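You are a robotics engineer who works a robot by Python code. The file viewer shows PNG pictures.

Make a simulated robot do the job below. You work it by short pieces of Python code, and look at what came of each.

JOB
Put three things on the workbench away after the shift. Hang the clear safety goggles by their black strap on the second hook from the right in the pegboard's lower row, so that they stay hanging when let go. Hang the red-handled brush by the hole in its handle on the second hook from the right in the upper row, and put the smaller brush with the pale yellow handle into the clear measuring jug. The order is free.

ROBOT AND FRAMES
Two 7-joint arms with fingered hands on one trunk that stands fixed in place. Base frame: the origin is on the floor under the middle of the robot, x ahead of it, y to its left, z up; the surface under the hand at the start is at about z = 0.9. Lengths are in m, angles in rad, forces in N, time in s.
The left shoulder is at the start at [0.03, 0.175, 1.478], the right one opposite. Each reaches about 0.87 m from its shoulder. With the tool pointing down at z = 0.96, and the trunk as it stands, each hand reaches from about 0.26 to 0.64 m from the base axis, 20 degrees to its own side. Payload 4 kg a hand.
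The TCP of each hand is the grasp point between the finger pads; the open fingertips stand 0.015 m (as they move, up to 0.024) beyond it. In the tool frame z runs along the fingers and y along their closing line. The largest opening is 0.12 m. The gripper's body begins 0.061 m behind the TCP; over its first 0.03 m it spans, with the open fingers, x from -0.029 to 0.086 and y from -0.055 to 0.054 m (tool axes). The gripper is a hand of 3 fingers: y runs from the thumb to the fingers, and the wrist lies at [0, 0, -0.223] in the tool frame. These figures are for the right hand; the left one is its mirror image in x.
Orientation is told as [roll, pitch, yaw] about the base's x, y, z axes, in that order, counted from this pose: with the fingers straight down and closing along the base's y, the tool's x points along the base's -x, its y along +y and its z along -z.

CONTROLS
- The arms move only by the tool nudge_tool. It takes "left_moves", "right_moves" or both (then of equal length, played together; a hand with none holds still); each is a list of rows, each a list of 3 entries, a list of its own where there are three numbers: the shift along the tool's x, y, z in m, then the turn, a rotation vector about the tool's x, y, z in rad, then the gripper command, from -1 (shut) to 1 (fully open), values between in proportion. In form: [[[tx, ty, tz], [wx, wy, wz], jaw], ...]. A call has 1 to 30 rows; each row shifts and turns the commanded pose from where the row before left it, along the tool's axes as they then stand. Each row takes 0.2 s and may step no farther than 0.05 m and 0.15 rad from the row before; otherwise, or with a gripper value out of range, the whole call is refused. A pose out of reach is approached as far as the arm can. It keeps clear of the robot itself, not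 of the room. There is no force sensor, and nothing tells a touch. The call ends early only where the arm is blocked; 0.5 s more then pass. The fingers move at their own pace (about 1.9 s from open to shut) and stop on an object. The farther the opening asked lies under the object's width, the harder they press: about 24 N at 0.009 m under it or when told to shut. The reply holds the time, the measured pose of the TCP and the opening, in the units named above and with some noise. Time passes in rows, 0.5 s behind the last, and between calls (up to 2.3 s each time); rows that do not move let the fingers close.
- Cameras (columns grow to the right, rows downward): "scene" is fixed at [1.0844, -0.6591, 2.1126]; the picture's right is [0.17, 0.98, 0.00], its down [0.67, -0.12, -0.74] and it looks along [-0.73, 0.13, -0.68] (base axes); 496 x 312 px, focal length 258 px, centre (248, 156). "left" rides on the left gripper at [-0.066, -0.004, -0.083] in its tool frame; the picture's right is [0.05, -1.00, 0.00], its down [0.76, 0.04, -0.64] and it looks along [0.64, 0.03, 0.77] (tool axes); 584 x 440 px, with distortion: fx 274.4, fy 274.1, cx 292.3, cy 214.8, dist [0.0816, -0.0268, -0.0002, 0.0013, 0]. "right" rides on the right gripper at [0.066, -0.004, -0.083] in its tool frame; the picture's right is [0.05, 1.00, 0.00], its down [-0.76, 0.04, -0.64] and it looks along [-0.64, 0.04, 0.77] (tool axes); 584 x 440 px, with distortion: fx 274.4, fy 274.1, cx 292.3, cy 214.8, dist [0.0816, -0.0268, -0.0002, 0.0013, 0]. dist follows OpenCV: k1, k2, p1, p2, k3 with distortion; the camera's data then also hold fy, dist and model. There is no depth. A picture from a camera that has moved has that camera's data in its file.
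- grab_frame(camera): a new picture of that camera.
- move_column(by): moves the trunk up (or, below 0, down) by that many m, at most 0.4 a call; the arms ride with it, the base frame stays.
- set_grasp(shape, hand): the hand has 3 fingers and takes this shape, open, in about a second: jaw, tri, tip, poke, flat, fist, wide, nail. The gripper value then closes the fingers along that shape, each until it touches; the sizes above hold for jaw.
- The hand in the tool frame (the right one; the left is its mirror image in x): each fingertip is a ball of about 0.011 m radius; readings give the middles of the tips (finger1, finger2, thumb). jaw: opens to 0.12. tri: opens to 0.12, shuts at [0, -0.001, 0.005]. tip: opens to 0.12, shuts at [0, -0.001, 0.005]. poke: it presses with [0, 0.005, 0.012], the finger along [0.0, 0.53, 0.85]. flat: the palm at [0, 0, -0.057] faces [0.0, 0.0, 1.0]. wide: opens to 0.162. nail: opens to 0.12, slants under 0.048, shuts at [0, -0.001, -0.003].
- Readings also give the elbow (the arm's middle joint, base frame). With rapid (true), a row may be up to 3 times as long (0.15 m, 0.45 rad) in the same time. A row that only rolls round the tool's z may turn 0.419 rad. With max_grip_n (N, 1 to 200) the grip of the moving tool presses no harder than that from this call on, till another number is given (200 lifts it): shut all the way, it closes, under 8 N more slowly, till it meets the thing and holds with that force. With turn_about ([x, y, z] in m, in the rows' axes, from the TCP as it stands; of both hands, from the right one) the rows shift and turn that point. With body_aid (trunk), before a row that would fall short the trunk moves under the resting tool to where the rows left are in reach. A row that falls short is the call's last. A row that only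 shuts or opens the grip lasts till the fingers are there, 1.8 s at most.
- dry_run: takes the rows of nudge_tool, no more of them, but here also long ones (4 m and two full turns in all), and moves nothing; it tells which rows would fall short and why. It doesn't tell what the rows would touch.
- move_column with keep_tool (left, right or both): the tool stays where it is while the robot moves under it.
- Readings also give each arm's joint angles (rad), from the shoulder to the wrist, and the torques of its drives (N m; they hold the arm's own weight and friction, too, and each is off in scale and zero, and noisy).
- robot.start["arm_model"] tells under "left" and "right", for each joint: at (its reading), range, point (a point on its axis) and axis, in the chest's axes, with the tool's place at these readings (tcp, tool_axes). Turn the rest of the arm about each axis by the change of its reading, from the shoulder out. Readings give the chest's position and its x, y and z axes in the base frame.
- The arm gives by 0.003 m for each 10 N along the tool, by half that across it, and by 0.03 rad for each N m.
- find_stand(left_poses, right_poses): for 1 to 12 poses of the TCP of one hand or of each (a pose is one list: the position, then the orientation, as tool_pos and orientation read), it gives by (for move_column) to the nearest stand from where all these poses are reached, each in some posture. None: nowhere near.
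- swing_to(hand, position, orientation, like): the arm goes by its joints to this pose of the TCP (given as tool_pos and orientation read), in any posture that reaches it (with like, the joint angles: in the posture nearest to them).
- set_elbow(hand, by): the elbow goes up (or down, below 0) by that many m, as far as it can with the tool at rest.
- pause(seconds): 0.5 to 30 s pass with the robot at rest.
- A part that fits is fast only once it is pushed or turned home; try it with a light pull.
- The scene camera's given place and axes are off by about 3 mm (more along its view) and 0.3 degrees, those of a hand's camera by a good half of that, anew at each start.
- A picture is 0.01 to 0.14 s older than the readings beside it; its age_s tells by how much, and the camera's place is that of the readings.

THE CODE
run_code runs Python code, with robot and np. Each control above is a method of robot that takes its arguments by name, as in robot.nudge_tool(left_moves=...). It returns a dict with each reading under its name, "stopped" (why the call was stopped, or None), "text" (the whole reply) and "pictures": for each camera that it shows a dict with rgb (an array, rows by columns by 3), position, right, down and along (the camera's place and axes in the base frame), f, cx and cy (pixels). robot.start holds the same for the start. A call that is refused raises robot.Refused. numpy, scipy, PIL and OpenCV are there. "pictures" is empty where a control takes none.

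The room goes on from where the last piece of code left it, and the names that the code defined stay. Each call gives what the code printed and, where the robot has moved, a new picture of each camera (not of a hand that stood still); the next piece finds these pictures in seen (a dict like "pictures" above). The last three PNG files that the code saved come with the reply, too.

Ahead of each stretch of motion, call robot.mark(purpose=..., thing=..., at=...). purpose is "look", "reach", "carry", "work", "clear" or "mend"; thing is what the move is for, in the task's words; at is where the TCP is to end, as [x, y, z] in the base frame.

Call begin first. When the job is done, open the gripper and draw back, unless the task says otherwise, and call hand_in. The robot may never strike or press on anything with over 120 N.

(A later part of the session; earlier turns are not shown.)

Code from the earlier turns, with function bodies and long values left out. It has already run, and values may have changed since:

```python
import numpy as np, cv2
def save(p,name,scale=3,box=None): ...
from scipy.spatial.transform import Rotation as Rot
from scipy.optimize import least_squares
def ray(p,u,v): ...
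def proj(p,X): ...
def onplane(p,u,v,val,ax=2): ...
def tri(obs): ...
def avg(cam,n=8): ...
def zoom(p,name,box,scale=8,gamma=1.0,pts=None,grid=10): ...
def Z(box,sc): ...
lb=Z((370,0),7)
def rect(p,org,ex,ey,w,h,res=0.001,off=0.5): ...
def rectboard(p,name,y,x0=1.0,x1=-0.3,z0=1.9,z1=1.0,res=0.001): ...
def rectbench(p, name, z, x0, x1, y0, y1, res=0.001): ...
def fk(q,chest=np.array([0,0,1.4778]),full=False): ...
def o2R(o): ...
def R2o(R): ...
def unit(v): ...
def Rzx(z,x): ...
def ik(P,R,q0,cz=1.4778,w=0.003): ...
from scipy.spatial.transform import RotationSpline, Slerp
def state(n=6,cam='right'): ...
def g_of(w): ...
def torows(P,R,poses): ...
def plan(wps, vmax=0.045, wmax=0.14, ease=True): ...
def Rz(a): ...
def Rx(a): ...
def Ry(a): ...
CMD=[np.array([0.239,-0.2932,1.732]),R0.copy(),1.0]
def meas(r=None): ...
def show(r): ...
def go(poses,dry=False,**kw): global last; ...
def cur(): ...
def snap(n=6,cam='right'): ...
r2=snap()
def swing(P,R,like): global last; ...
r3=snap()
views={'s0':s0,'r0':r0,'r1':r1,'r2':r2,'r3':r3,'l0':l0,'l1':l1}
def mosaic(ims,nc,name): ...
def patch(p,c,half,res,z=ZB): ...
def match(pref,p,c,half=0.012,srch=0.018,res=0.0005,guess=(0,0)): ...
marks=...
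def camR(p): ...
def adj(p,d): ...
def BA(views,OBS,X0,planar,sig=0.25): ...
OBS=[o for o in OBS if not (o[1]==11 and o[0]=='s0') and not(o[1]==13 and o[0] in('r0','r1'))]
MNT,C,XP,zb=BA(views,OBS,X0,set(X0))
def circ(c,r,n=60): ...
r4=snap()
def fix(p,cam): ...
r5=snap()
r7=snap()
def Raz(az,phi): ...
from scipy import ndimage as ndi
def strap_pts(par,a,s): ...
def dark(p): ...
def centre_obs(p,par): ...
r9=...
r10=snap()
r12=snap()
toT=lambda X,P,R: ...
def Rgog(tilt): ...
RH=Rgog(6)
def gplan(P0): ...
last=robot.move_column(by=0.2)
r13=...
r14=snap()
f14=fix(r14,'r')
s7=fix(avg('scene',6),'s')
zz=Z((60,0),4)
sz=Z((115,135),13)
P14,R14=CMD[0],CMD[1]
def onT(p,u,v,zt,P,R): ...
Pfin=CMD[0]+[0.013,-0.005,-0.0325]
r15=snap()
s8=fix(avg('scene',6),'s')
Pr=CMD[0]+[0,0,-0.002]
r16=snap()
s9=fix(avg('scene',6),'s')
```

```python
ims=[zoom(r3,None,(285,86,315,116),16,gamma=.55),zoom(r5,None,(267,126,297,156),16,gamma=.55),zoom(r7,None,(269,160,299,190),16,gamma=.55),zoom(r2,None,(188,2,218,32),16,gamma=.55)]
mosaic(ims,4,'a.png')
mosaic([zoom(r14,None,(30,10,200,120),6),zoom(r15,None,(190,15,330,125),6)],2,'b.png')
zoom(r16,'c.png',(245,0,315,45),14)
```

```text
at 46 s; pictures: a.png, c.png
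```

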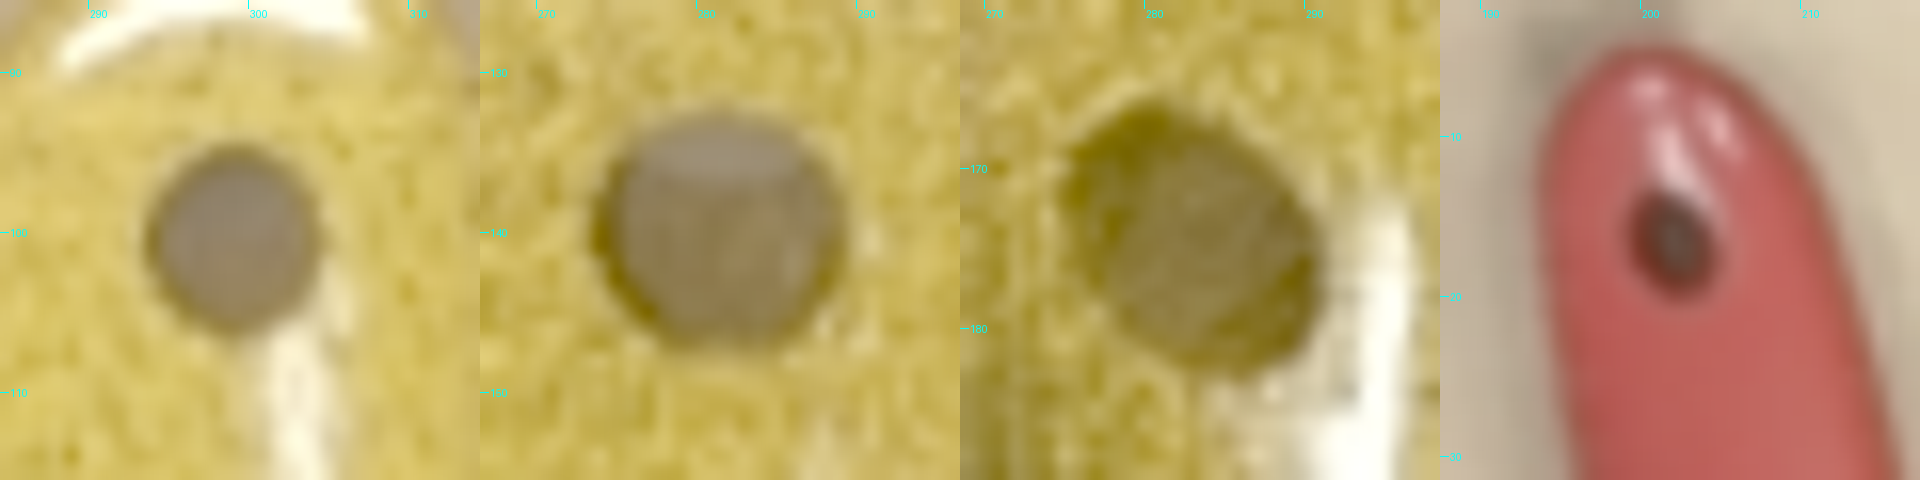

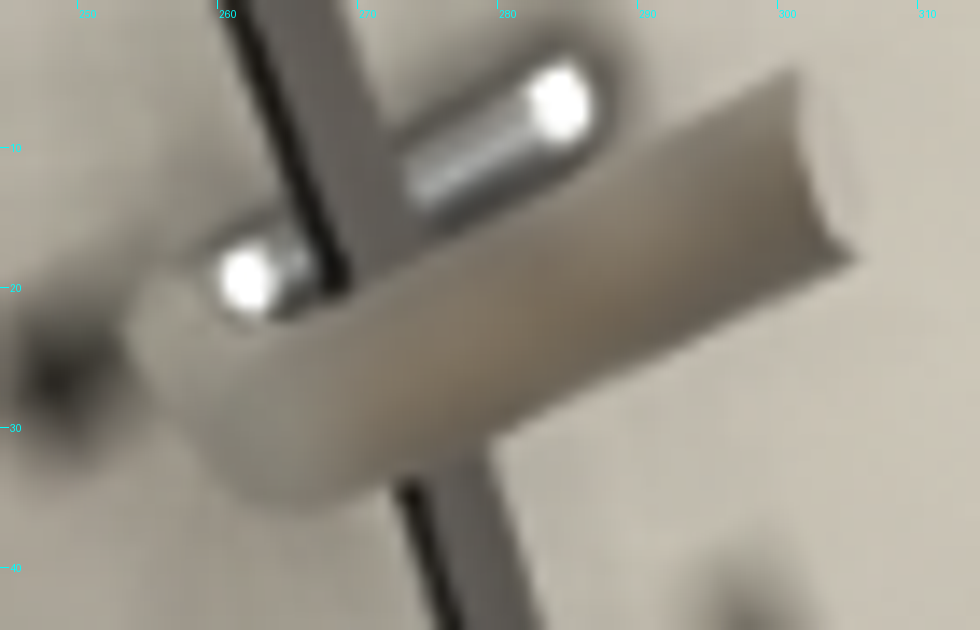

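View /workdir/runs/start0/b.png

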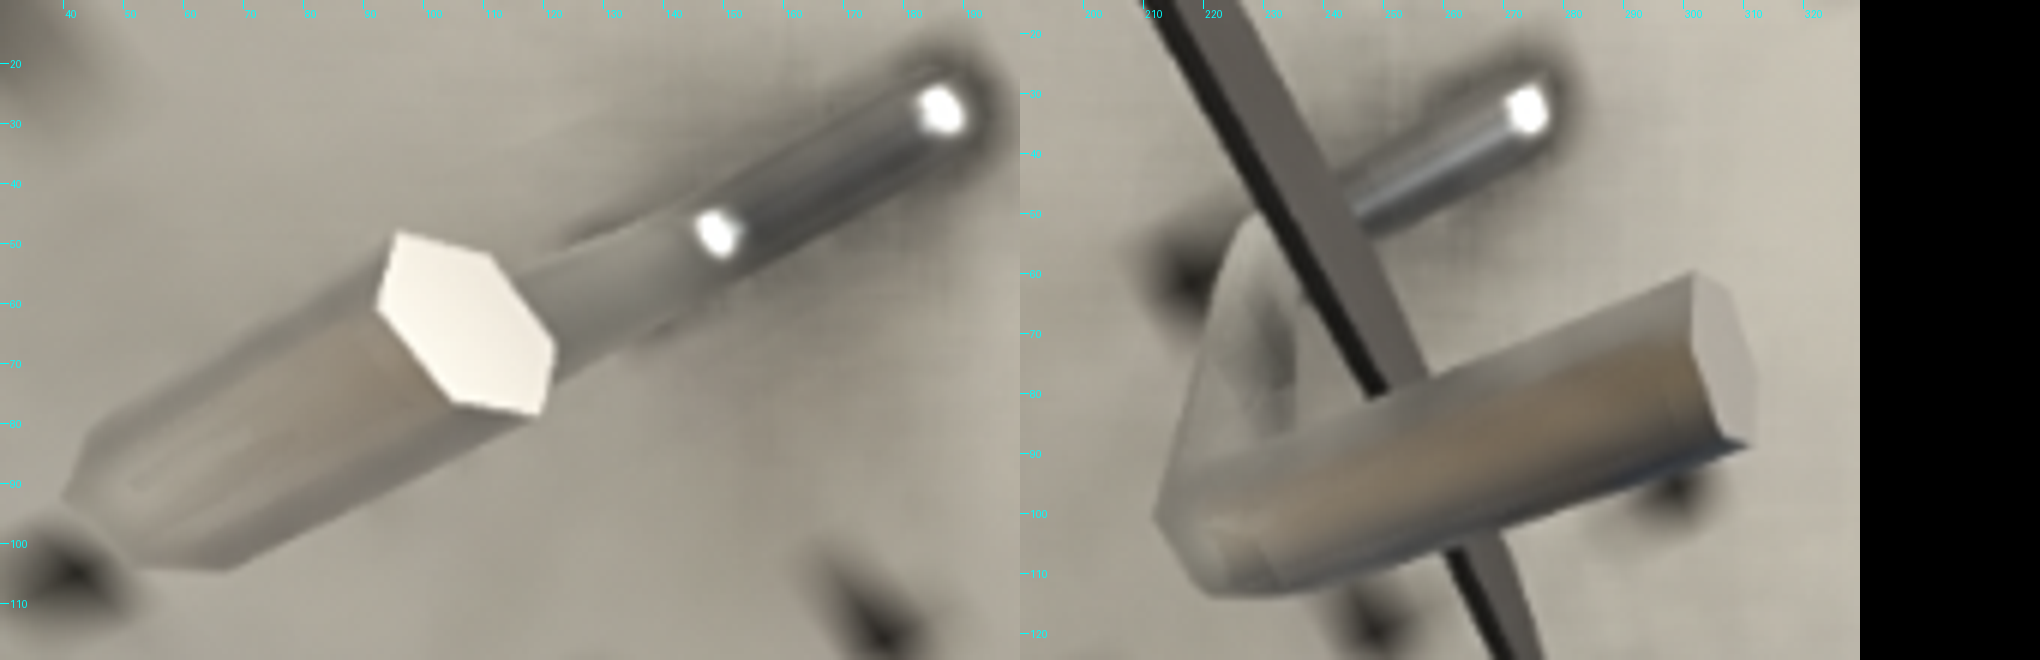

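```python
YB=-0.975
def bpatch(p,c,half,res):
    a=rect(p,[c[0]+half,YB,c[1]+half],[-1,0,0],[0,0,-1],2*half+1e-9,2*half+1e-9,res)
    return a.astype(np.float32).mean(2)
def blob(p,c,res=0.0005,half=0.0115):
    # centroid of one pegboard hole near c=(x,z); None if hidden
    I=bpatch(p,c,half,res)
    ring=np.r_[I[:3].ravel(),I[-3:].ravel(),I[:,:3].ravel(),I[:,-3:].ravel()]
    bg=np.median(ring)
    if bg<110 or ring.min()<0.86*bg or ring.max()>1.12*bg or I.max()>1.13*bg: return None
    w=np.clip(bg*0.93-I,0,None)
    if w.max()<0.1*bg: return None
    J,K=np.indices(I.shape);dx=half-((w*K).sum()/w.sum()+.5)*res;dz=half-((w*J).sum()/w.sum()+.5)*res
    return np.array([c[0]+dx,c[1]+dz])
grid=lambda i,j:np.array([0.2587+0.0254*i,1.6150+0.0254*j])
def board_obs(name,p,maxd=0.55):
    out=[]
    for i in range(-13,24):
        for j in range(-14,5):
            c=grid(i,j);X=np.array([c[0],YB,c[1]]);d=X-p['position']
            if d@p['along']<0.03: continue
            if abs(d[1])/np.linalg.norm(d)<(0.45 if name[0]!='s' else 0.36): continue
            b=blob(p,c)
            if b is None or np.linalg.norm(b-c)>0.007: continue
            b=blob(p,b)
            if b is not None: out.append((name,(i,j),proj(p,[b[0],YB,b[1]]),b-c))
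    return out
for k,p in dict(r13=r13,r14=r14,r15=r15,r16=r16).items(): views[k]=p
BO={k:board_obs(k,fix(views[k],k)) for k in ('s0','r13','r14','r15','r16')}
for k,o in BO.items():
    e=np.array([i[3] for i in o]); print(k,len(o),e.mean(0)*1e3,e.std(0)*1e3)
```

```text
s0 83 [3.1273 3.5943] [0.7034 0.397 ]
r13 131 [ 0.4847 -0.3457] [0.2768 0.4782]
r14 27 [-0.7364 -0.3137] [0.68  0.991]
r15 27 [-2.6847 -0.3848] [0.7556 1.0293]
r16 107 [ 1.2514 -0.6229] [0.4701 0.5962]
at 46 s; pictures: none, as the robot has not moved
```

```python
def BA2(vk,OBS,BO,FREE=[],M0=None):
    ids=sorted({o[1] for o in OBS});ix={n:i for i,n in enumerate(ids)}
    mount={'s':0,'r':1,'l':2}; nv=len(vk)
    fid=sorted({o[1] for o in FREE})
    def unpack(x):
        M=x[:18].reshape(3,6);V=x[18:18+6*nv].reshape(-1,6);k=18+6*nv
        X=x[k:k+2*len(ids)].reshape(-1,2);k+=2*len(ids);G=x[k:k+5];F=x[k+5:].reshape(-1,3);return M,V,X,G,F
    def cams(x):
        M,V,*_=unpack(x);return {k:adj(views[k],M[mount[k[0]]]+V[i]) for i,k in enumerate(vk)}
    byv={k:[o for o in OBS if o[0]==k] for k in vk}
    rob=lambda e:np.sign(e)*np.sqrt(8*(np.sqrt(1+e*e/4)-1))
    pre={k:(np.array([o[1] for o in b]),np.array([ray(dict(views[k],position=np.zeros(3),right=[1,0,0],down=[0,1,0],along=[0,0,1]),*o[2])[1] for o in b])) for k,b in BO.items() if k in vk and len(b)}
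    def f(x):
        M,V,X,G,F=unpack(x);C=cams(x);r=[]
        X3=np.c_[X,np.full(len(X),G[0])]
        for k in vk:
            if byv[k]: r.append(rob((np.atleast_2d(proj(C[k],X3[[ix[o[1]] for o in byv[k]]]))-np.array([o[2] for o in byv[k]])).ravel()/0.25))
            if k in pre:
                ij,d=pre[k];D=d@camR(C[k]).T;o=C[k]['position'];H=o+D*((G[2]-o[1])/D[:,1])[:,None]
                r.append(rob((H[:,[0,2]]-(G[[1,3]]+ij*G[4])).ravel()/0.0009))
        for k,n,uv,sg in FREE: r.append((proj(C[k],F[fid.index(n)])-uv)/sg)
        r.append(M[0]/[.003,.003,.005,.006,.006,.006]);r.append((M[1:]/[.002,.002,.002,.003,.003,.003]).ravel())
        for i,k in enumerate(vk): r.append(V[i]/([1e-5]*6 if k[0]=='s' else [.001]*3+[.0015]*3))
        r.append([(G[0]-0.9)/0.002,(G[4]-0.0254)/0.0001])
        return np.concatenate(r)
    F0=[tri([(fix(views[o[0]],o[0]),*o[2]) for o in FREE if o[1]==n])[0] for n in fid]
    x0=np.r_[MNT.ravel(),np.zeros(6*nv),np.array([XP[n][:2] for n in ids]).ravel(),0.9,0.2587,YB,1.615,0.0254,np.ravel(F0)]
    s=least_squares(f,x0,x_scale=0.001,diff_step=None);M,V,X,G,F=unpack(s.x)
    cov=np.linalg.pinv(s.jac.T@s.jac)
    print('cost',s.cost,len(s.fun),'G',G);print(M*1e3);print('sd mount',np.sqrt(np.diag(cov))[6:12]*1e3)
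    return M,cams(s.x),G,dict(zip(fid,F))
# bench marks in the later close pictures
for k,p in dict(r4=r4,r5=r5,r9=r9,r12=r12,r10=r10).items():
    views[k]=p; s=''
    for n,(ref,c) in enumerate(marks):
        if ref!='r2': continue
        m=match(C['r2'],fix(p,'r'),XP[n],srch=0.006)
        if m and m[1]>0.9:
            OBS.append((k,n,m[0])); s+=' %d(%.1f,%.1f|%.2f)'%(n,m[2][0]*1e3,m[2][1]*1e3,m[1])
    print(k,s)
a14=Z((30,10),6);a15=lambda X,Y:((X-1020)/6+190,Y/6+15);a16=Z((245,0),14)
FREE=[('r14','tA',a14(398,231),.4),('r15','tA',a15(1695,271),.4),('r16','tA',a16(797,66),.4),
('r14','tB',a14(541,414),.4),('r15','tB',a15(1750,446),.4),('r16','tB',a16(860,259),.4),
('r14','tC',a14(376,306),.4),('r15','tC',a15(1691,350),.5),('r14','tD',a14(453,402),.4),('r15','tD',a15(1722,434),.5),
('r14','bA',a14(62,497),.8),('r15','bA',a15(1153,515),.8),('r14','bB',a14(135,566),1),('r15','bB',a15(1208,595),1)]
M2,C2,G,F=BA2(list(views),OBS,BO,FREE)
for k,v in F.items(): print(k,v)
print('dia',np.linalg.norm(F['tA']-F['tB']))
```

```text
r4  4(1.2,-1.3|0.93) 12(0.9,-1.3|0.94)
r5 
r9  0(-1.2,0.2|0.99) 1(-1.2,-0.4|0.99) 2(-1.4,-0.4|1.00) 3(-1.7,-0.1|0.94)
r12  3(0.2,-2.0|0.94)
r10  0(0.3,-0.1|0.97) 1(-0.3,-0.6|0.97)
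cost 49.59377841066369 1032 G [ 0.8992  0.2583 -0.9752  1.6147  0.0254]
[[ 1.0065 -0.4014  2.7309  6.733  -2.964  -1.4559]
 [-0.1134 -0.5866  0.8871  0.0181 -3.5331  1.3571]
 [-1.5069  0.3192  0.979  -1.739  -3.039  -0.034 ]]
sd mount [0.614  0.8696 0.6635 0.8063 0.858  0.7437]
bA [ 0.3616 -0.9011  1.4193]
bB [ 0.3589 -0.9001  1.42  ]
tA [ 0.3626 -0.8925  1.4392]
tB [ 0.3576 -0.8926  1.4392]
tC [ 0.3614 -0.8903  1.4384]
tD [ 0.3588 -0.8904  1.4384]
dia 0.004989259337245152
at 46 s; pictures: none, as the robot has not moved
```

```python
MNT=M2; C.update(C2); YB=G[2]
c13=C['r13']; a13=Z((450,0),12)
for nm_,uv in dict(tip=a13(1305,303),bend=a13(850,440),base=a13(140,378)).items(): print(nm_,onplane(c13,*uv,0.2583,0))
print('red hole',tri([(C['r2'],*Z((188,2),16)(1672-1440,245)),(C['l0'],*lb(175,389))]))
rectbench(C['r2'],'a.png',0.908,0.11,0.23,-0.55,-0.29,res=0.0002)
uR=unit([0.123,0.992,0]); Rb=Rzx([0,0,-1],uR)
RR=Rb@Ry(8)@Rx(-4.5); print(RR)
HoleW=np.array([0.1847,-0.3211,0.9157])
Pgr=np.r_[(HoleW-0.055*uR)[:2],0.917]; Ppre=Pgr+[0,0,0.085]
qn=np.array(last['right_joint angles'])
for q0 in ([0.7,1.0,-0.4,2.1,0,0.2,-0.6],[0.5,1.3,-0.9,2.0,0.8,0.3,-1.2],[0.3,1.6,-1.3,2.0,1.2,0.6,-1.4]):
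    q,e=ik(Ppre,RR,np.array(q0,float)); P,R,pts=fk(q,full=True); print(q,e,pts[3])
    for s in np.linspace(0,1,6):
        P,R,pts=fk(qn+(q-qn)*s,full=True); print('    ',P,R[:,2],pts[3])
```

```text
tip [ 0.2583 -0.8921  1.6429]
bend [ 0.2583 -0.9012  1.625 ]
base [ 0.2583 -0.9682  1.6204]
red hole (array([ 0.1842, -0.3215,  0.912 ]), [array([ 0.07, -0.04]), array([0.  , 0.05])])
[[ 0.1219  0.988   0.0949]
 [ 0.9827 -0.1335  0.128 ]
 [ 0.1392  0.0777 -0.9872]]
[ 1.064   1.0174 -0.1155  2.1574 -0.3134 -0.2845 -0.6889] 4.7378021754794404e-05 [ 0.1726 -0.4745  1.5225]
     [ 0.3112 -0.8326  1.4074] [-0.0006 -0.9944  0.1055] [ 0.3116 -0.3037  1.3512]
     [ 0.0729 -0.834   1.2868] [-0.3943 -0.9015 -0.1786] [ 0.2913 -0.3574  1.3762]
     [-0.0636 -0.7301  1.1459] [-0.5856 -0.6352 -0.5036] [ 0.2649 -0.4015  1.4041]
     [-0.0698 -0.5867  1.0292] [-0.5267 -0.3153 -0.7894] [ 0.2354 -0.4359  1.4369]
     [ 0.0299 -0.4608  0.9752] [-0.2638 -0.0463 -0.9635] [ 0.2044 -0.4605  1.4762]
     [ 0.178  -0.3757  1.002 ] [ 0.0948  0.128  -0.9872] [ 0.1726 -0.4745  1.5225]
[ 1.2244  1.0132  0.0538  2.1572  0.1366 -0.2708 -1.2255] 0.00011687538207952097 [ 0.1338 -0.4907  1.5178]
     [ 0.3112 -0.8326  1.4074] [-0.0006 -0.9944  0.1055] [ 0.3116 -0.3037  1.3512]
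     [ 0.0475 -0.8303  1.2717] [-0.4291 -0.8826 -0.1923] [ 0.2844 -0.365   1.3725]
     [-0.0978 -0.7079  1.1226] [-0.6287 -0.5789 -0.5192] [ 0.2497 -0.4142  1.3975]
     [-0.0945 -0.553   1.0069] [-0.5537 -0.2402 -0.7973] [ 0.2117 -0.4517  1.4291]
     [ 0.021  -0.4354  0.9621] [-0.2707  0.0088 -0.9626] [ 0.1727 -0.4776  1.4691]
     [ 0.178  -0.3757  1.002 ] [ 0.0946  0.1281 -0.9872] [ 0.1338 -0.4907  1.5178]
[ 0.1837  1.6505 -1.0786  2.1574  2.1777  1.1531 -2.4087] 0.00011568122048201206 [ 0.3488 -0.2463  1.4058]
     [ 0.3112 -0.8326  1.4074] [-0.0006 -0.9944  0.1055] [ 0.3116 -0.3037  1.3512]
     [ 0.1705 -0.8024  1.3576] [-0.4157 -0.9095  0.0112] [ 0.3193 -0.296   1.3613]
     [ 0.0694 -0.7173  1.2467] [-0.6893 -0.6506 -0.3188] [ 0.327  -0.2863  1.3715]
     [ 0.0465 -0.594   1.1232] [-0.6547 -0.2923 -0.6971] [ 0.3346 -0.2747  1.382 ]
     [ 0.0957 -0.4693  1.0349] [-0.3381  0.0102 -0.941 ] [ 0.3419 -0.2613  1.3934]
     [ 0.178  -0.3757  1.002 ] [ 0.0947  0.1282 -0.9872] [ 0.3488 -0.2463  1.4058]
at 46 s; pictures: a.png
```

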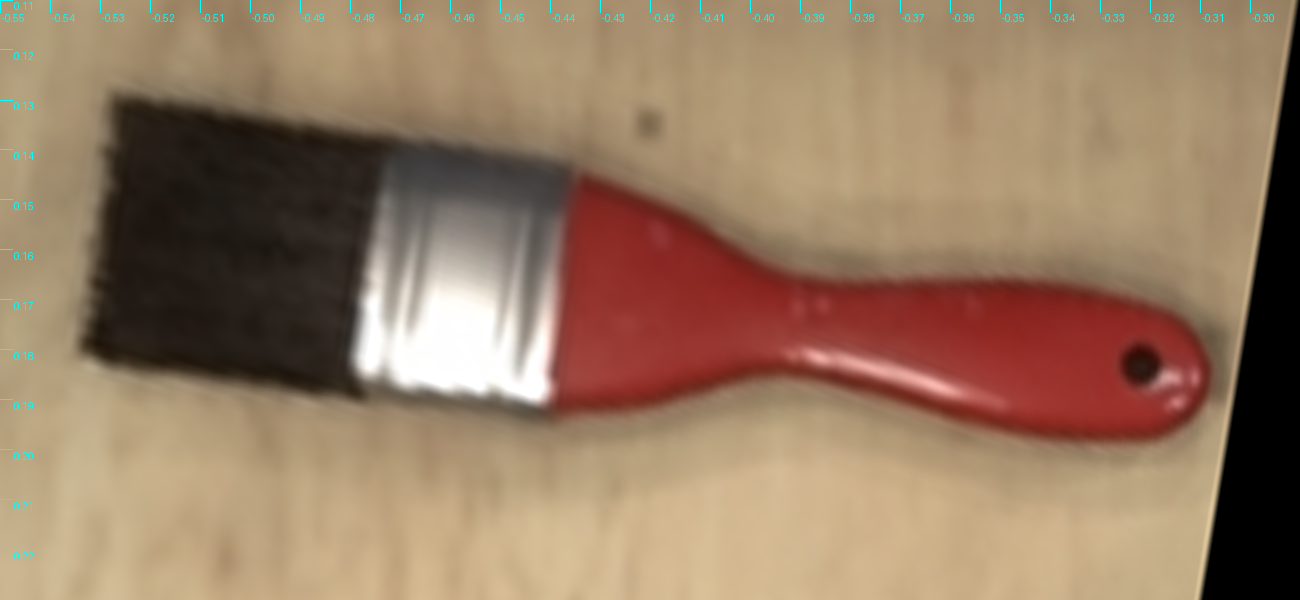

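```python
gR=g_of(0.046)
Rm=Slerp([0,1],Rot.from_matrix([RH,RR]))([0.35,0.8]).as_matrix()
W=[cur(),(np.array([0.27,-0.67,1.31]),Rm[0],gR),(np.array([0.20,-0.46,1.11]),Rm[1],gR),(Ppre,RR,gR)]
p=plan(W); o=go(p+[(Pgr,RR,gR)],dry=True)
```

```text
19 rows: every row is in reach
right fingertips at the last pose, as now bent (base frame): [[0.205, -0.362, 0.917], [0.201, -0.392, 0.912], [0.151, -0.371, 0.912]]
at 46 s; pictures: scene
```

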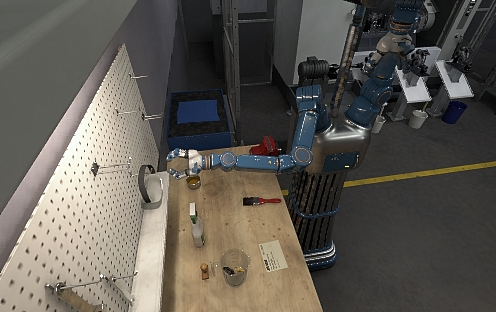

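```python
robot.mark(purpose='reach',thing='red-handled brush',at=list(map(float,Pgr)))
go(p); r17=snap(); f17=fix(r17,'r'); save(r17,'a.png',2.5)
rectbench(f17,'b.png',0.908,0.11,0.23,-0.55,-0.29,res=0.0002)
```

```text
18 rows
t 50.0 stopped None P [ 0.1772 -0.3747  1.0016] dP [-0.0007  0.001  -0.0004] dR [-0.0037 -0.      0.0001] w 0.0465
 q [0.117, 1.782, -1.155, 2.162, -0.918, -1.278, 0.824] elbow [0.3437, -0.2134, 1.3758] chest [0.0001, 0.0004, 1.4778]
 tips [[0.0168, 0.0323, 0.0039], [-0.0145, 0.0333, 0.0051], [-0.0001, -0.0345, 0.0026]] tau [-4.03, -11.29, -5.26, 3.66, -0.17, -0.33, 0.05]
cam in tool [ 0.0672 -0.0035 -0.083 ] [ 0.0526  0.9986 -0.0002] [-0.6427  0.034   0.7654]
at 50 s; pictures: scene, right, a.png, b.png
```

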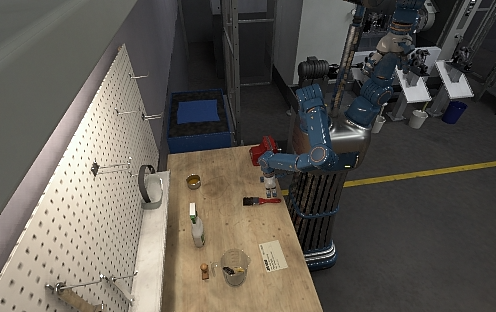

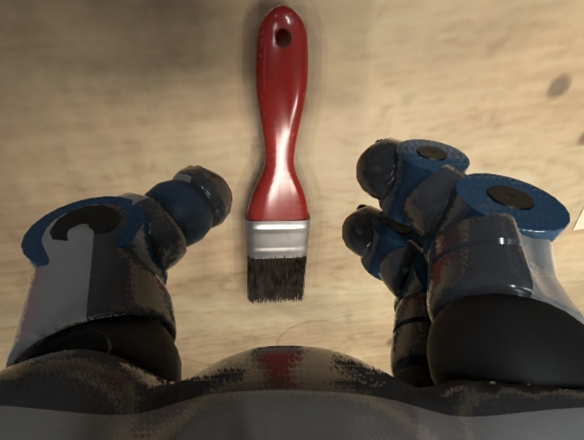

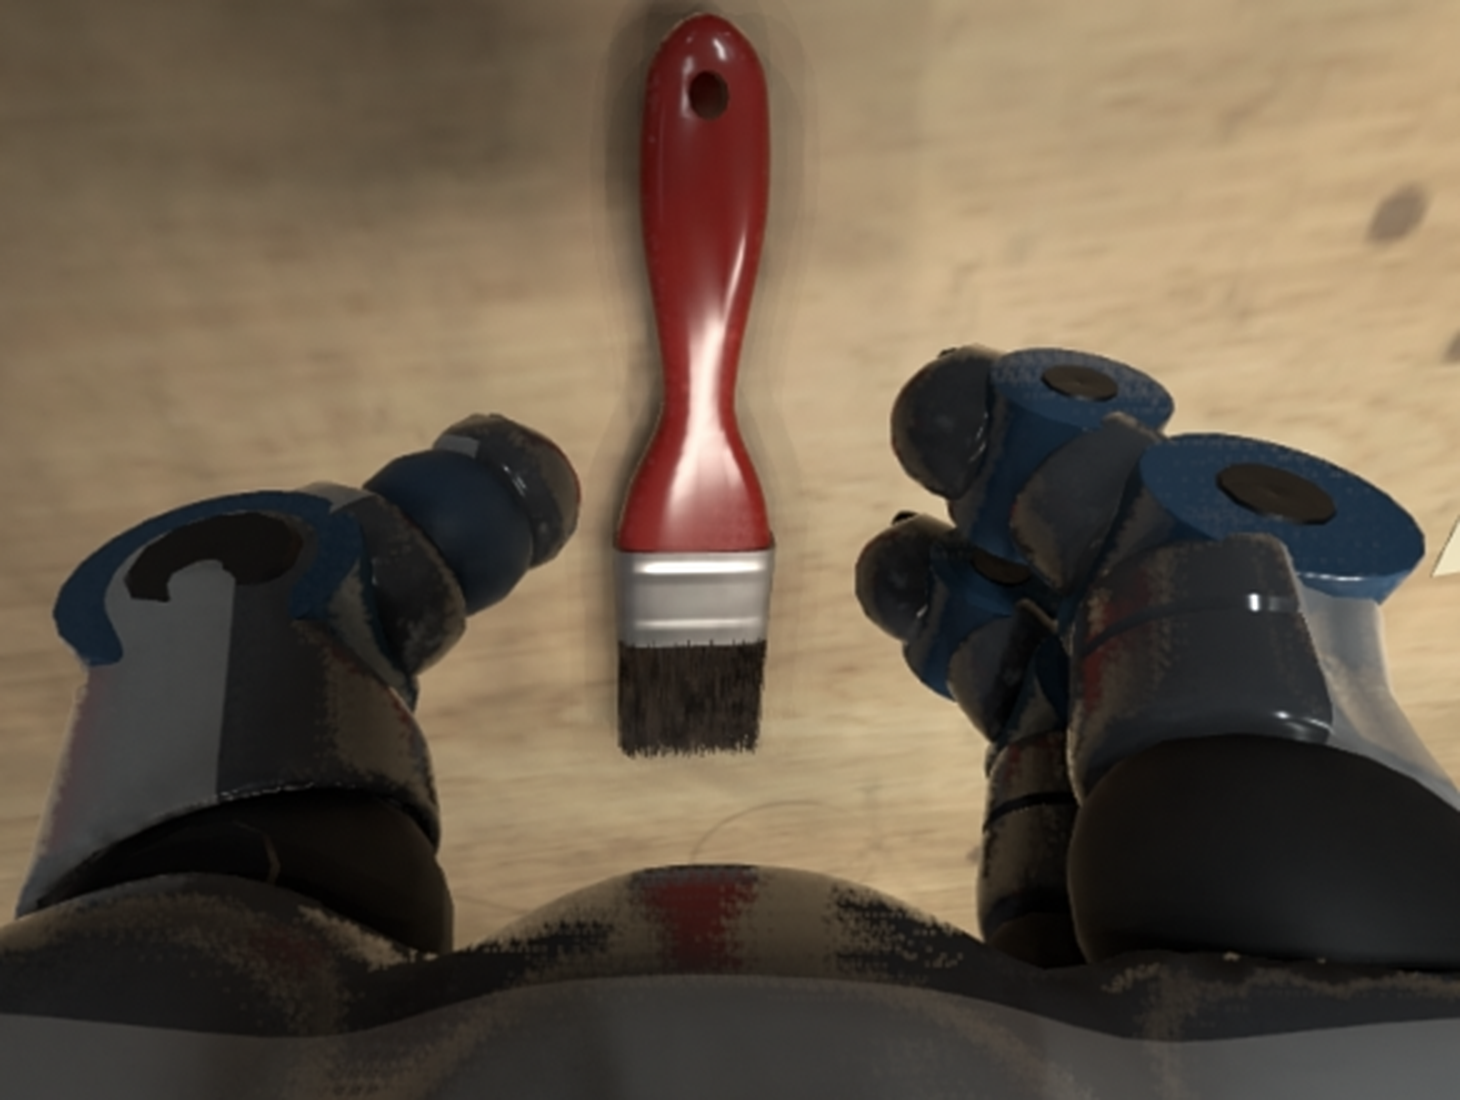

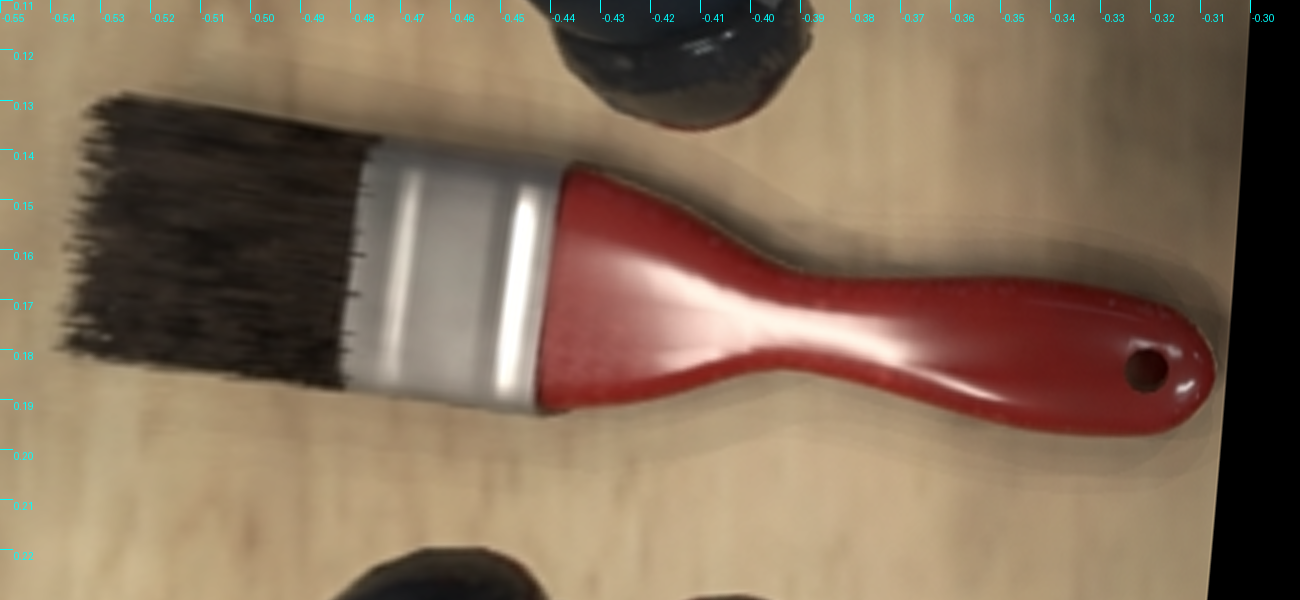

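```python
zoom(r17,'a.png',(250,0,320,70),14,gamma=.55)
views['r17']=r17; views['l4']=avg('left',6) if False else None; views.pop('l4')
def redmask(p):
    a=p['rgb'];return (a[...,0]-1.6*a[...,1])
def outline(p,z):
    # handle's two edges and end in the brush's own axes, on plane z
    vR=np.cross([0,0,1],uR);res=0.0002
    org=np.r_[HoleW[:2],z]-0.125*uR-0.035*vR
    a=rect(p,org,uR,vR,0.15,0.07,res).astype(float)
    m=ndi.gaussian_filter((a[...,0]-a[...,1])/(a[...,0]+a[...,1]+10),1.0)>0.27
    m=ndi.binary_fill_holes(m);out=[]
    for s in (-0.015,-0.03,-0.045,-0.06,-0.07,-0.09):
        j=np.where(m[:,int((s+0.125)/res)])[0]; out.append(((j[0]+j[-1]+1)/2*res-0.035,(j[-1]+1-j[0])*res) if len(j) else (np.nan,np.nan))
    i=np.where(m.any(0))[0]
    return np.array(out).T*1e3,((i[-1]+1)*res-0.125)*1e3
for k,p_ in (('r17',f17),('r2',C['r2']),('l0',C['l0']),('l1',C['l1']),('s0',C['s0'])):
    o,e=outline(p_,0.907);d=p_['position']-HoleW;print(k,'slope',np.round([d@np.cross([0,0,1],uR)/d[2],d@uR/d[2]],2),'mid',o[0].round(1),'width',o[1].round(1),'end %.1f'%e)
print([onplane(f17,*uv,0.8995) for uv in ((1398/2.5,212/2.5),)],XP[1],XP[2])
```

```text
r17 slope [0.06 0.01] mid [1.1 1.3 1.4 1.6 1.8 2.1] width [30.2 29.  24.4 20.4 19.6 32.6] end 14.2
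r2 slope [-0.26  0.08] mid [0.4 0.6 0.8 0.9 1.1 1.4] width [30.4 29.6 25.2 20.6 19.8 32.8] end 13.2
l0 slope [-0.17  0.33] mid [0.7 0.7 1.  1.4 1.4 1.4] width [30.2 29.  24.8 20.  19.6 32.8] end 13.2
l1 slope [-0.22  0.43] mid [0.3 0.3 0.5 0.8 0.7 0.6] width [30.6 29.8 25.  21.2 20.2 33.2] end 14.0
s0 slope [-0.78 -0.19] mid [-0.4 -0.4 -0.1  0.2  0.9  0.8] width [32.  31.2 28.2 24.  24.2 32.4] end 11.4
[array([ 0.3627, -0.365 ,  0.8995])] [ 0.2867 -0.5145  0.9006] [ 0.3186 -0.4418  0.9006]
at 50 s; pictures: a.png
```

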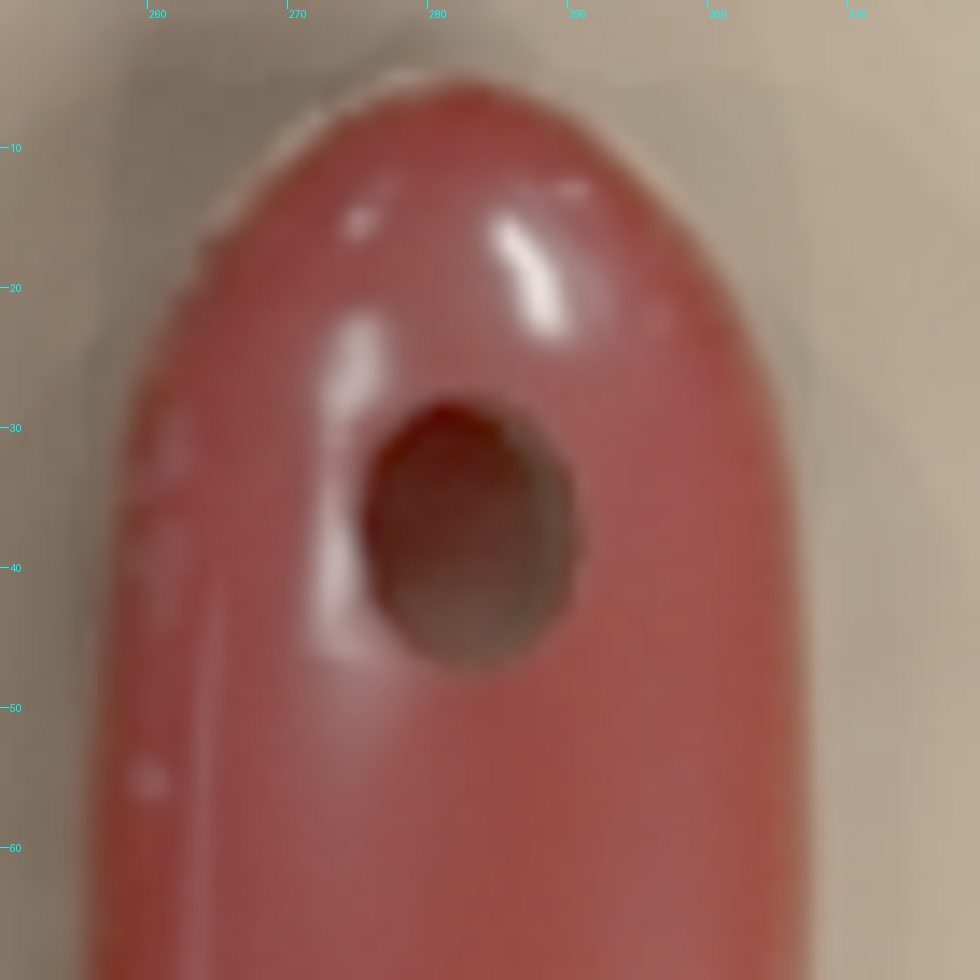

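```python
vR=np.cross([0,0,1],uR)
for k in ('r0','r3','r5','r9'):
    pass
print('edge',onplane(C['r3'],292,287,0.8995),onplane(C['l0'],*lb(60,530),0.8995))
H0=HoleW+0.0013*vR; H0[2]=0.906
Pg1=H0-0.052*uR-RR@np.array([0,-0.0005,0.0035]); Pg1[2]=0.9187
sh=0.118*uR
R2=Rb@Ry(13)@Rx(-2.5)
Pg2=H0+sh-0.052*uR-R2@np.array([0,-0.0005,0.0035]); print(Pg1,Pg2)
g3=g_of(0.036)
p1=plan([cur(),(Pg1+[0,0,0.025],RR,g3),(Pg1,RR,g3)],vmax=0.02)
p2=plan([(Pg1,RR,-1),(Pg1+sh,RR,-1)],vmax=0.018)
o=go(p1+p2+[(Pg2,R2,-1),(Pg2+[0,0,0.05],R2,-1)],dry=True)
```

```text
edge [ 0.3954 -0.2848  0.8995] [ 0.1328 -0.2874  0.8995]
[ 0.1772 -0.3731  0.9187] [ 0.1918 -0.2563  0.9094]
16 rows: every row is in reach
right fingertips at the last pose, as now bent (base frame): [[0.227, -0.244, 0.961], [0.223, -0.273, 0.953], [0.157, -0.25, 0.956]]
at 50 s; pictures: scene
```

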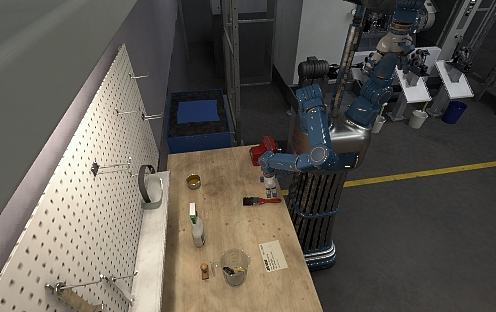

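```python
go(p1); r18=snap(); f18=fix(r18,'r'); save(r18,'a.png',2.5)
print(CMD[0]+np.array(last['right_fingertips'])@CMD[1].T)
```

```text
6 rows
t 51.6 stopped None P [ 0.1775 -0.3719  0.9197] dP [0.0003 0.0012 0.001 ] dR [-0.0037 -0.     -0.0029] w 0.0351
 q [0.279, 1.801, -0.981, 1.92, -0.848, -1.054, 0.757] elbow [0.3298, -0.2498, 1.3484] chest [0.001, 0.0006, 1.4793]
 tips [[0.0166, 0.0277, 0.0037], [-0.0147, 0.0278, 0.0051], [-0.0008, -0.0274, 0.0031]] tau [-3.72, -9.79, -3.53, 3.3, -0.1, -0.12, -0.05]
cam in tool [ 0.067  -0.0043 -0.0826] [0.0544 0.9985 0.    ] [-0.6426  0.035   0.7655]
[[ 0.2069 -0.36    0.9195]
 [ 0.2033 -0.3906  0.9138]
 [ 0.1503 -0.3698  0.9134]]
at 52 s; pictures: scene, right, a.png
```

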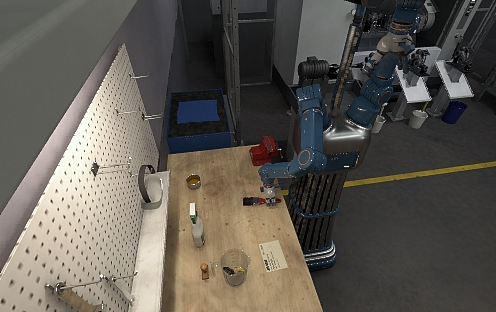

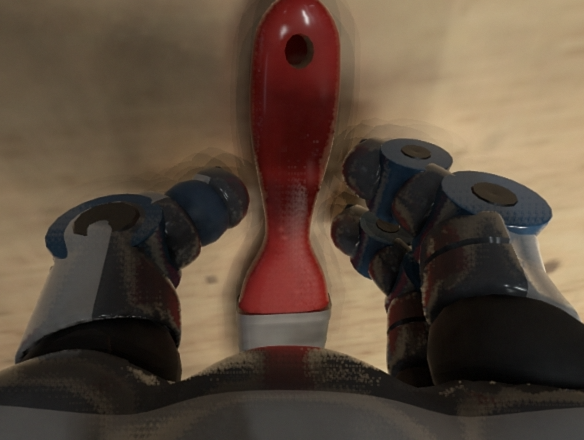

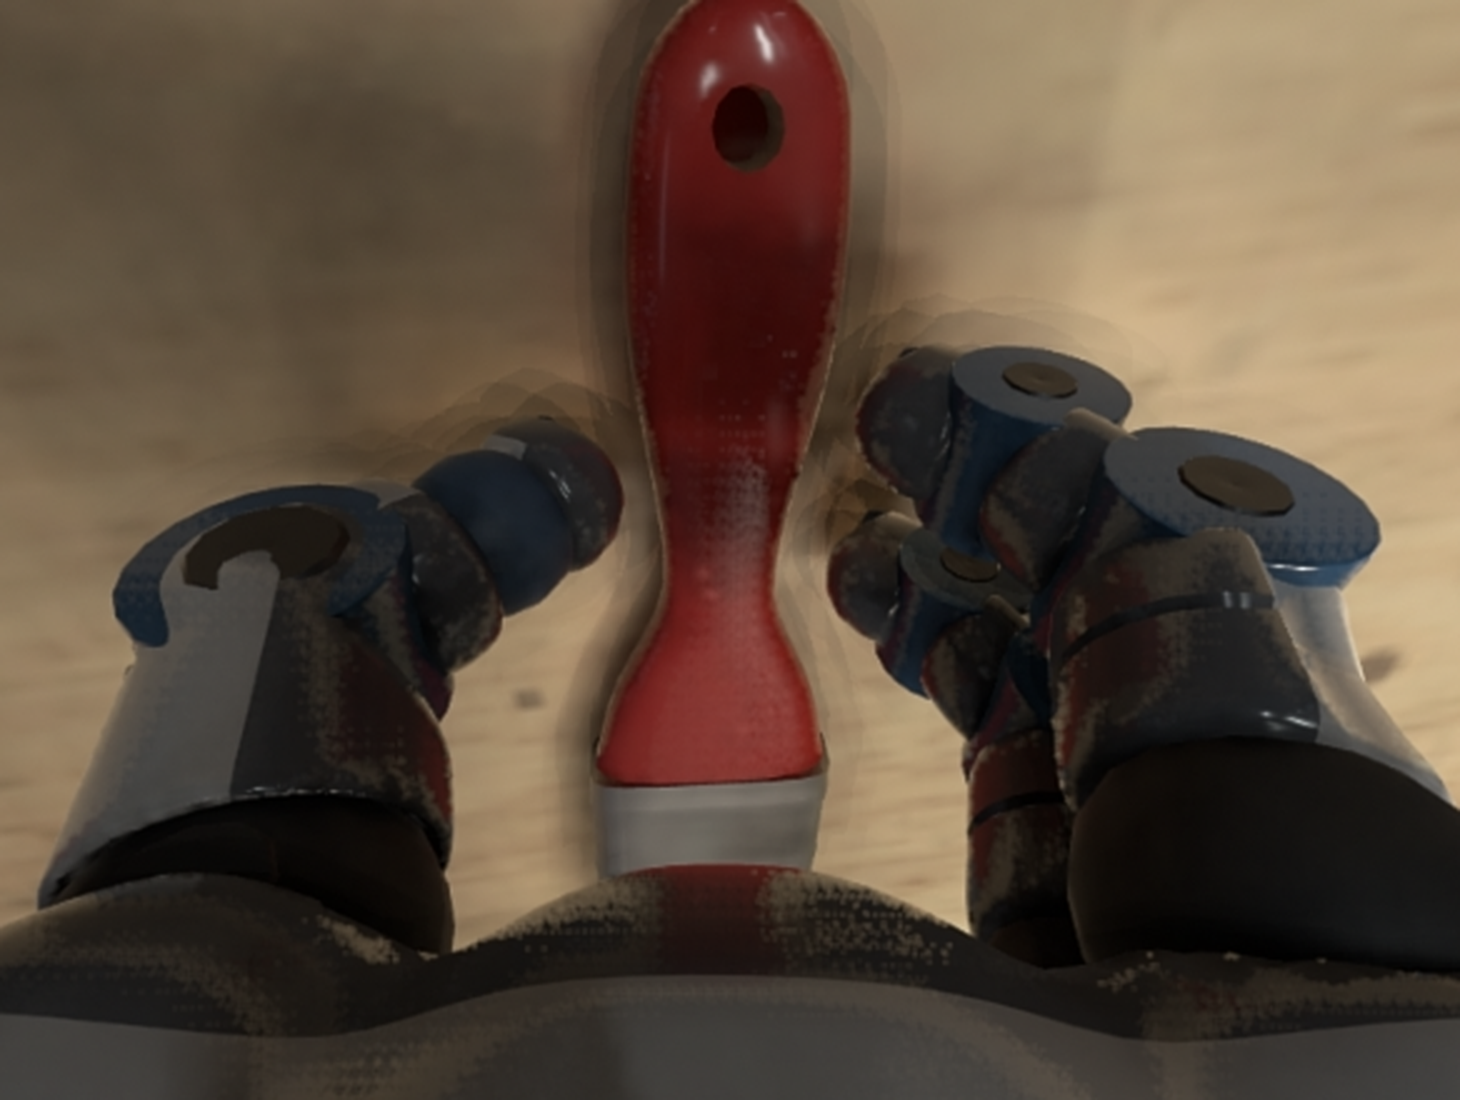

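```python
R1=Rb@Ry(1)@Rx(-2.5)
Pg1=H0-0.052*uR-R1@np.array([0,0.0,0.0035]); Pg1[2]=0.9167
Rh=Slerp([0,1],Rot.from_matrix([RR,R1]))([0.6]).as_matrix()[0]
go([((CMD[0]*0.4+Pg1*0.6),Rh,g_of(0.033)),(Pg1,R1,g_of(0.03)),(Pg1,R1,-1)],max_grip_n=8)
r19=snap(); f19=fix(r19,'r'); save(r19,'a.png',2.5)
print(CMD[0]+np.array(last['right_fingertips'])@CMD[1].T)
```

```text
3 rows
t 53.1 stopped None P [ 0.1759 -0.3717  0.9179] dP [-0.001   0.0009  0.0012] dR [0.0011 0.0045 0.0002] w 0.0265
 q [0.208, 1.798, -0.935, 1.965, -0.731, -0.925, 0.709] elbow [0.3348, -0.2302, 1.3594] chest [0.0009, -0.0005, 1.4777]
 tips [[0.0157, 0.0261, 0.004], [-0.0156, 0.0183, 0.0049], [-0.0004, -0.0245, 0.0028]] tau [-3.26, -10.23, -3.81, 3.37, -0.16, 0.13, 0.01]
cam in tool [ 0.0675 -0.004  -0.0818] [ 0.0539  0.9986 -0.0003] [-0.6419  0.0349  0.766 ]
[[ 0.2048 -0.3602  0.9141]
 [ 0.1933 -0.3903  0.9123]
 [ 0.1526 -0.3699  0.9128]]
at 53 s; pictures: scene, right, a.png
```

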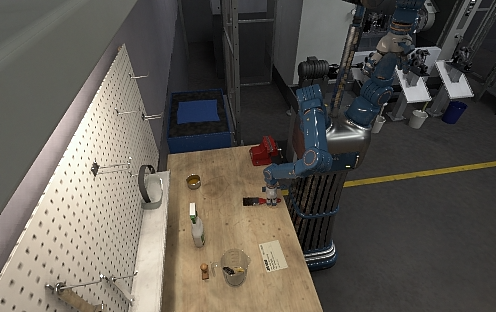

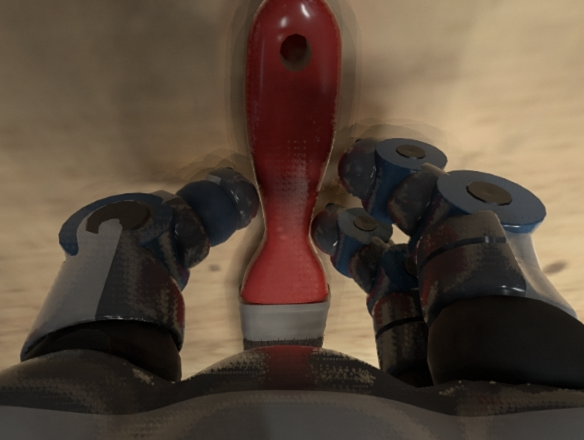

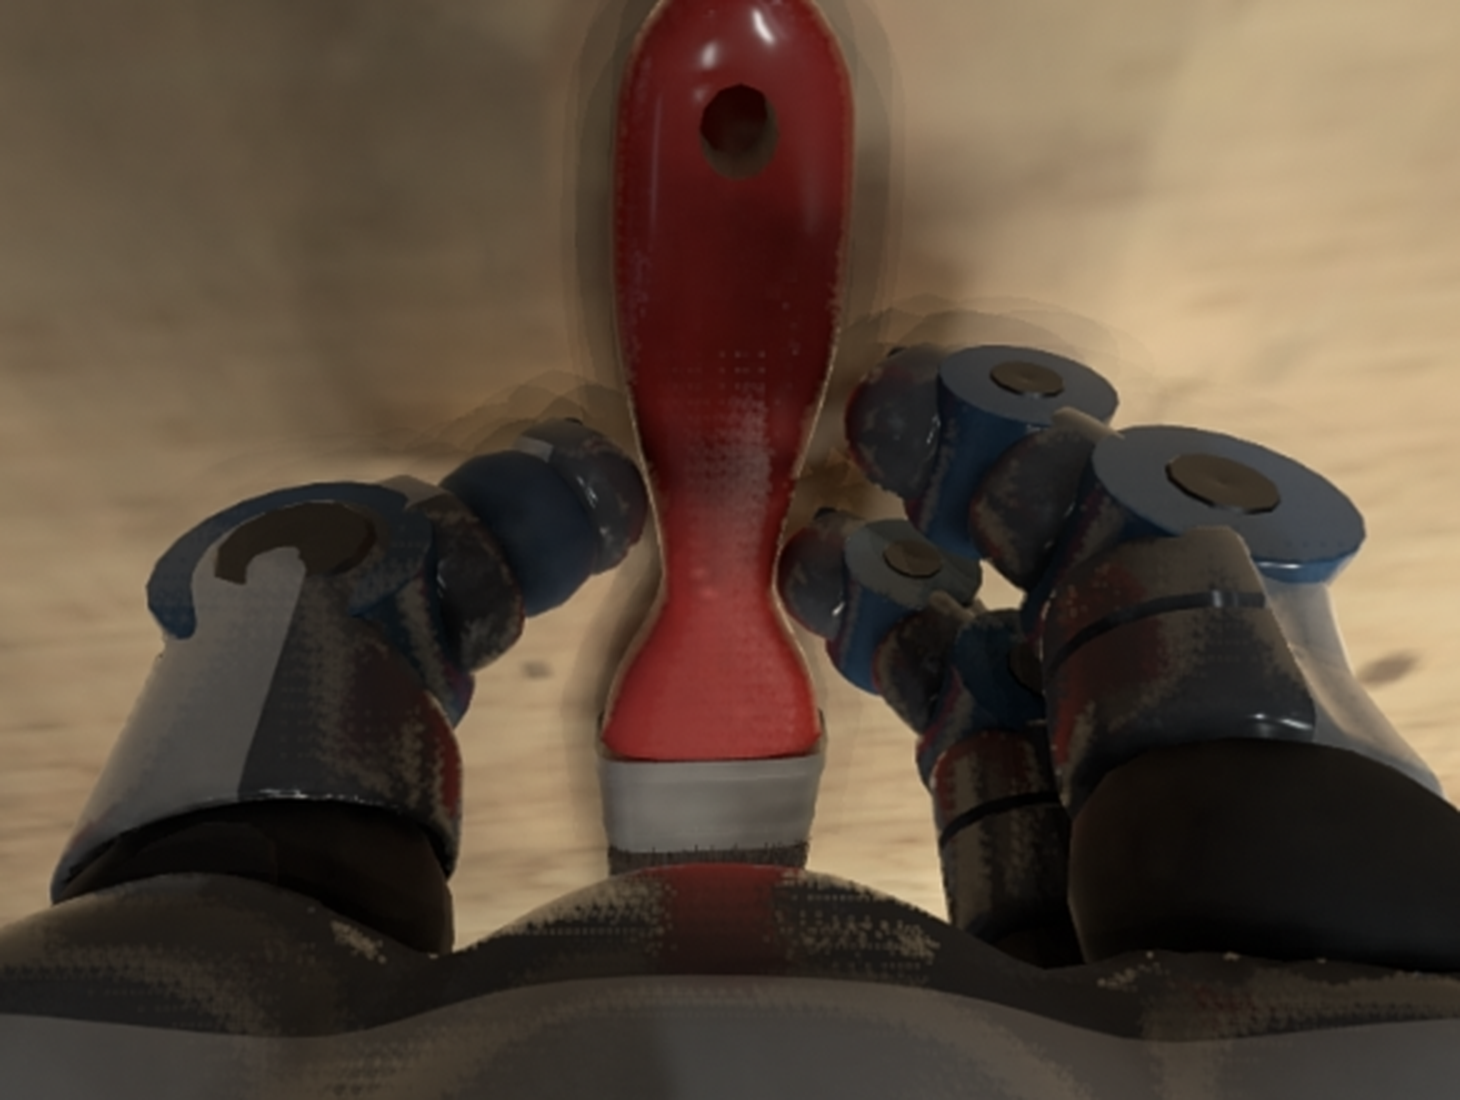

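```python
robot.mark(purpose='work',thing='red-handled brush',at=list(map(float,Pg1+sh)))
p2=plan([cur(),(Pg1+sh*0.15+[0,0,0.0007],R1,-1),(Pg1+sh+[0,0,0.0007],R1,-1)],vmax=0.016)
go(p2); r20=snap(); f20=fix(r20,'r'); save(r20,'a.png',2.5)
s10=fix(avg('scene',6),'s'); zoom(s10,'b.png',(240,160,320,230),11)
```

```text
9 rows
t 55.4 stopped None P [ 0.191  -0.2546  0.9184] dP [-0.0004  0.0009  0.001 ] dR [0.0032 0.0053 0.0003] w 0.0223
 q [-0.075, 1.833, -0.698, 2.105, -0.445, -0.866, 0.677] elbow [0.344, -0.1355, 1.3697] chest [0.0003, -0.0001, 1.4793]
 tips [[0.0147, 0.023, 0.0041], [-0.0151, 0.0156, 0.0045], [0.0003, -0.0211, 0.0028]] tau [-4.49, -10.25, -2.33, 3.75, 0.0, -0.05, 0.0]
cam in tool [ 0.0666 -0.0038 -0.0803] [ 0.0527  0.9986 -0.0028] [-0.643   0.0362  0.765 ]
at 55 s; pictures: scene, right, a.png, b.png
```

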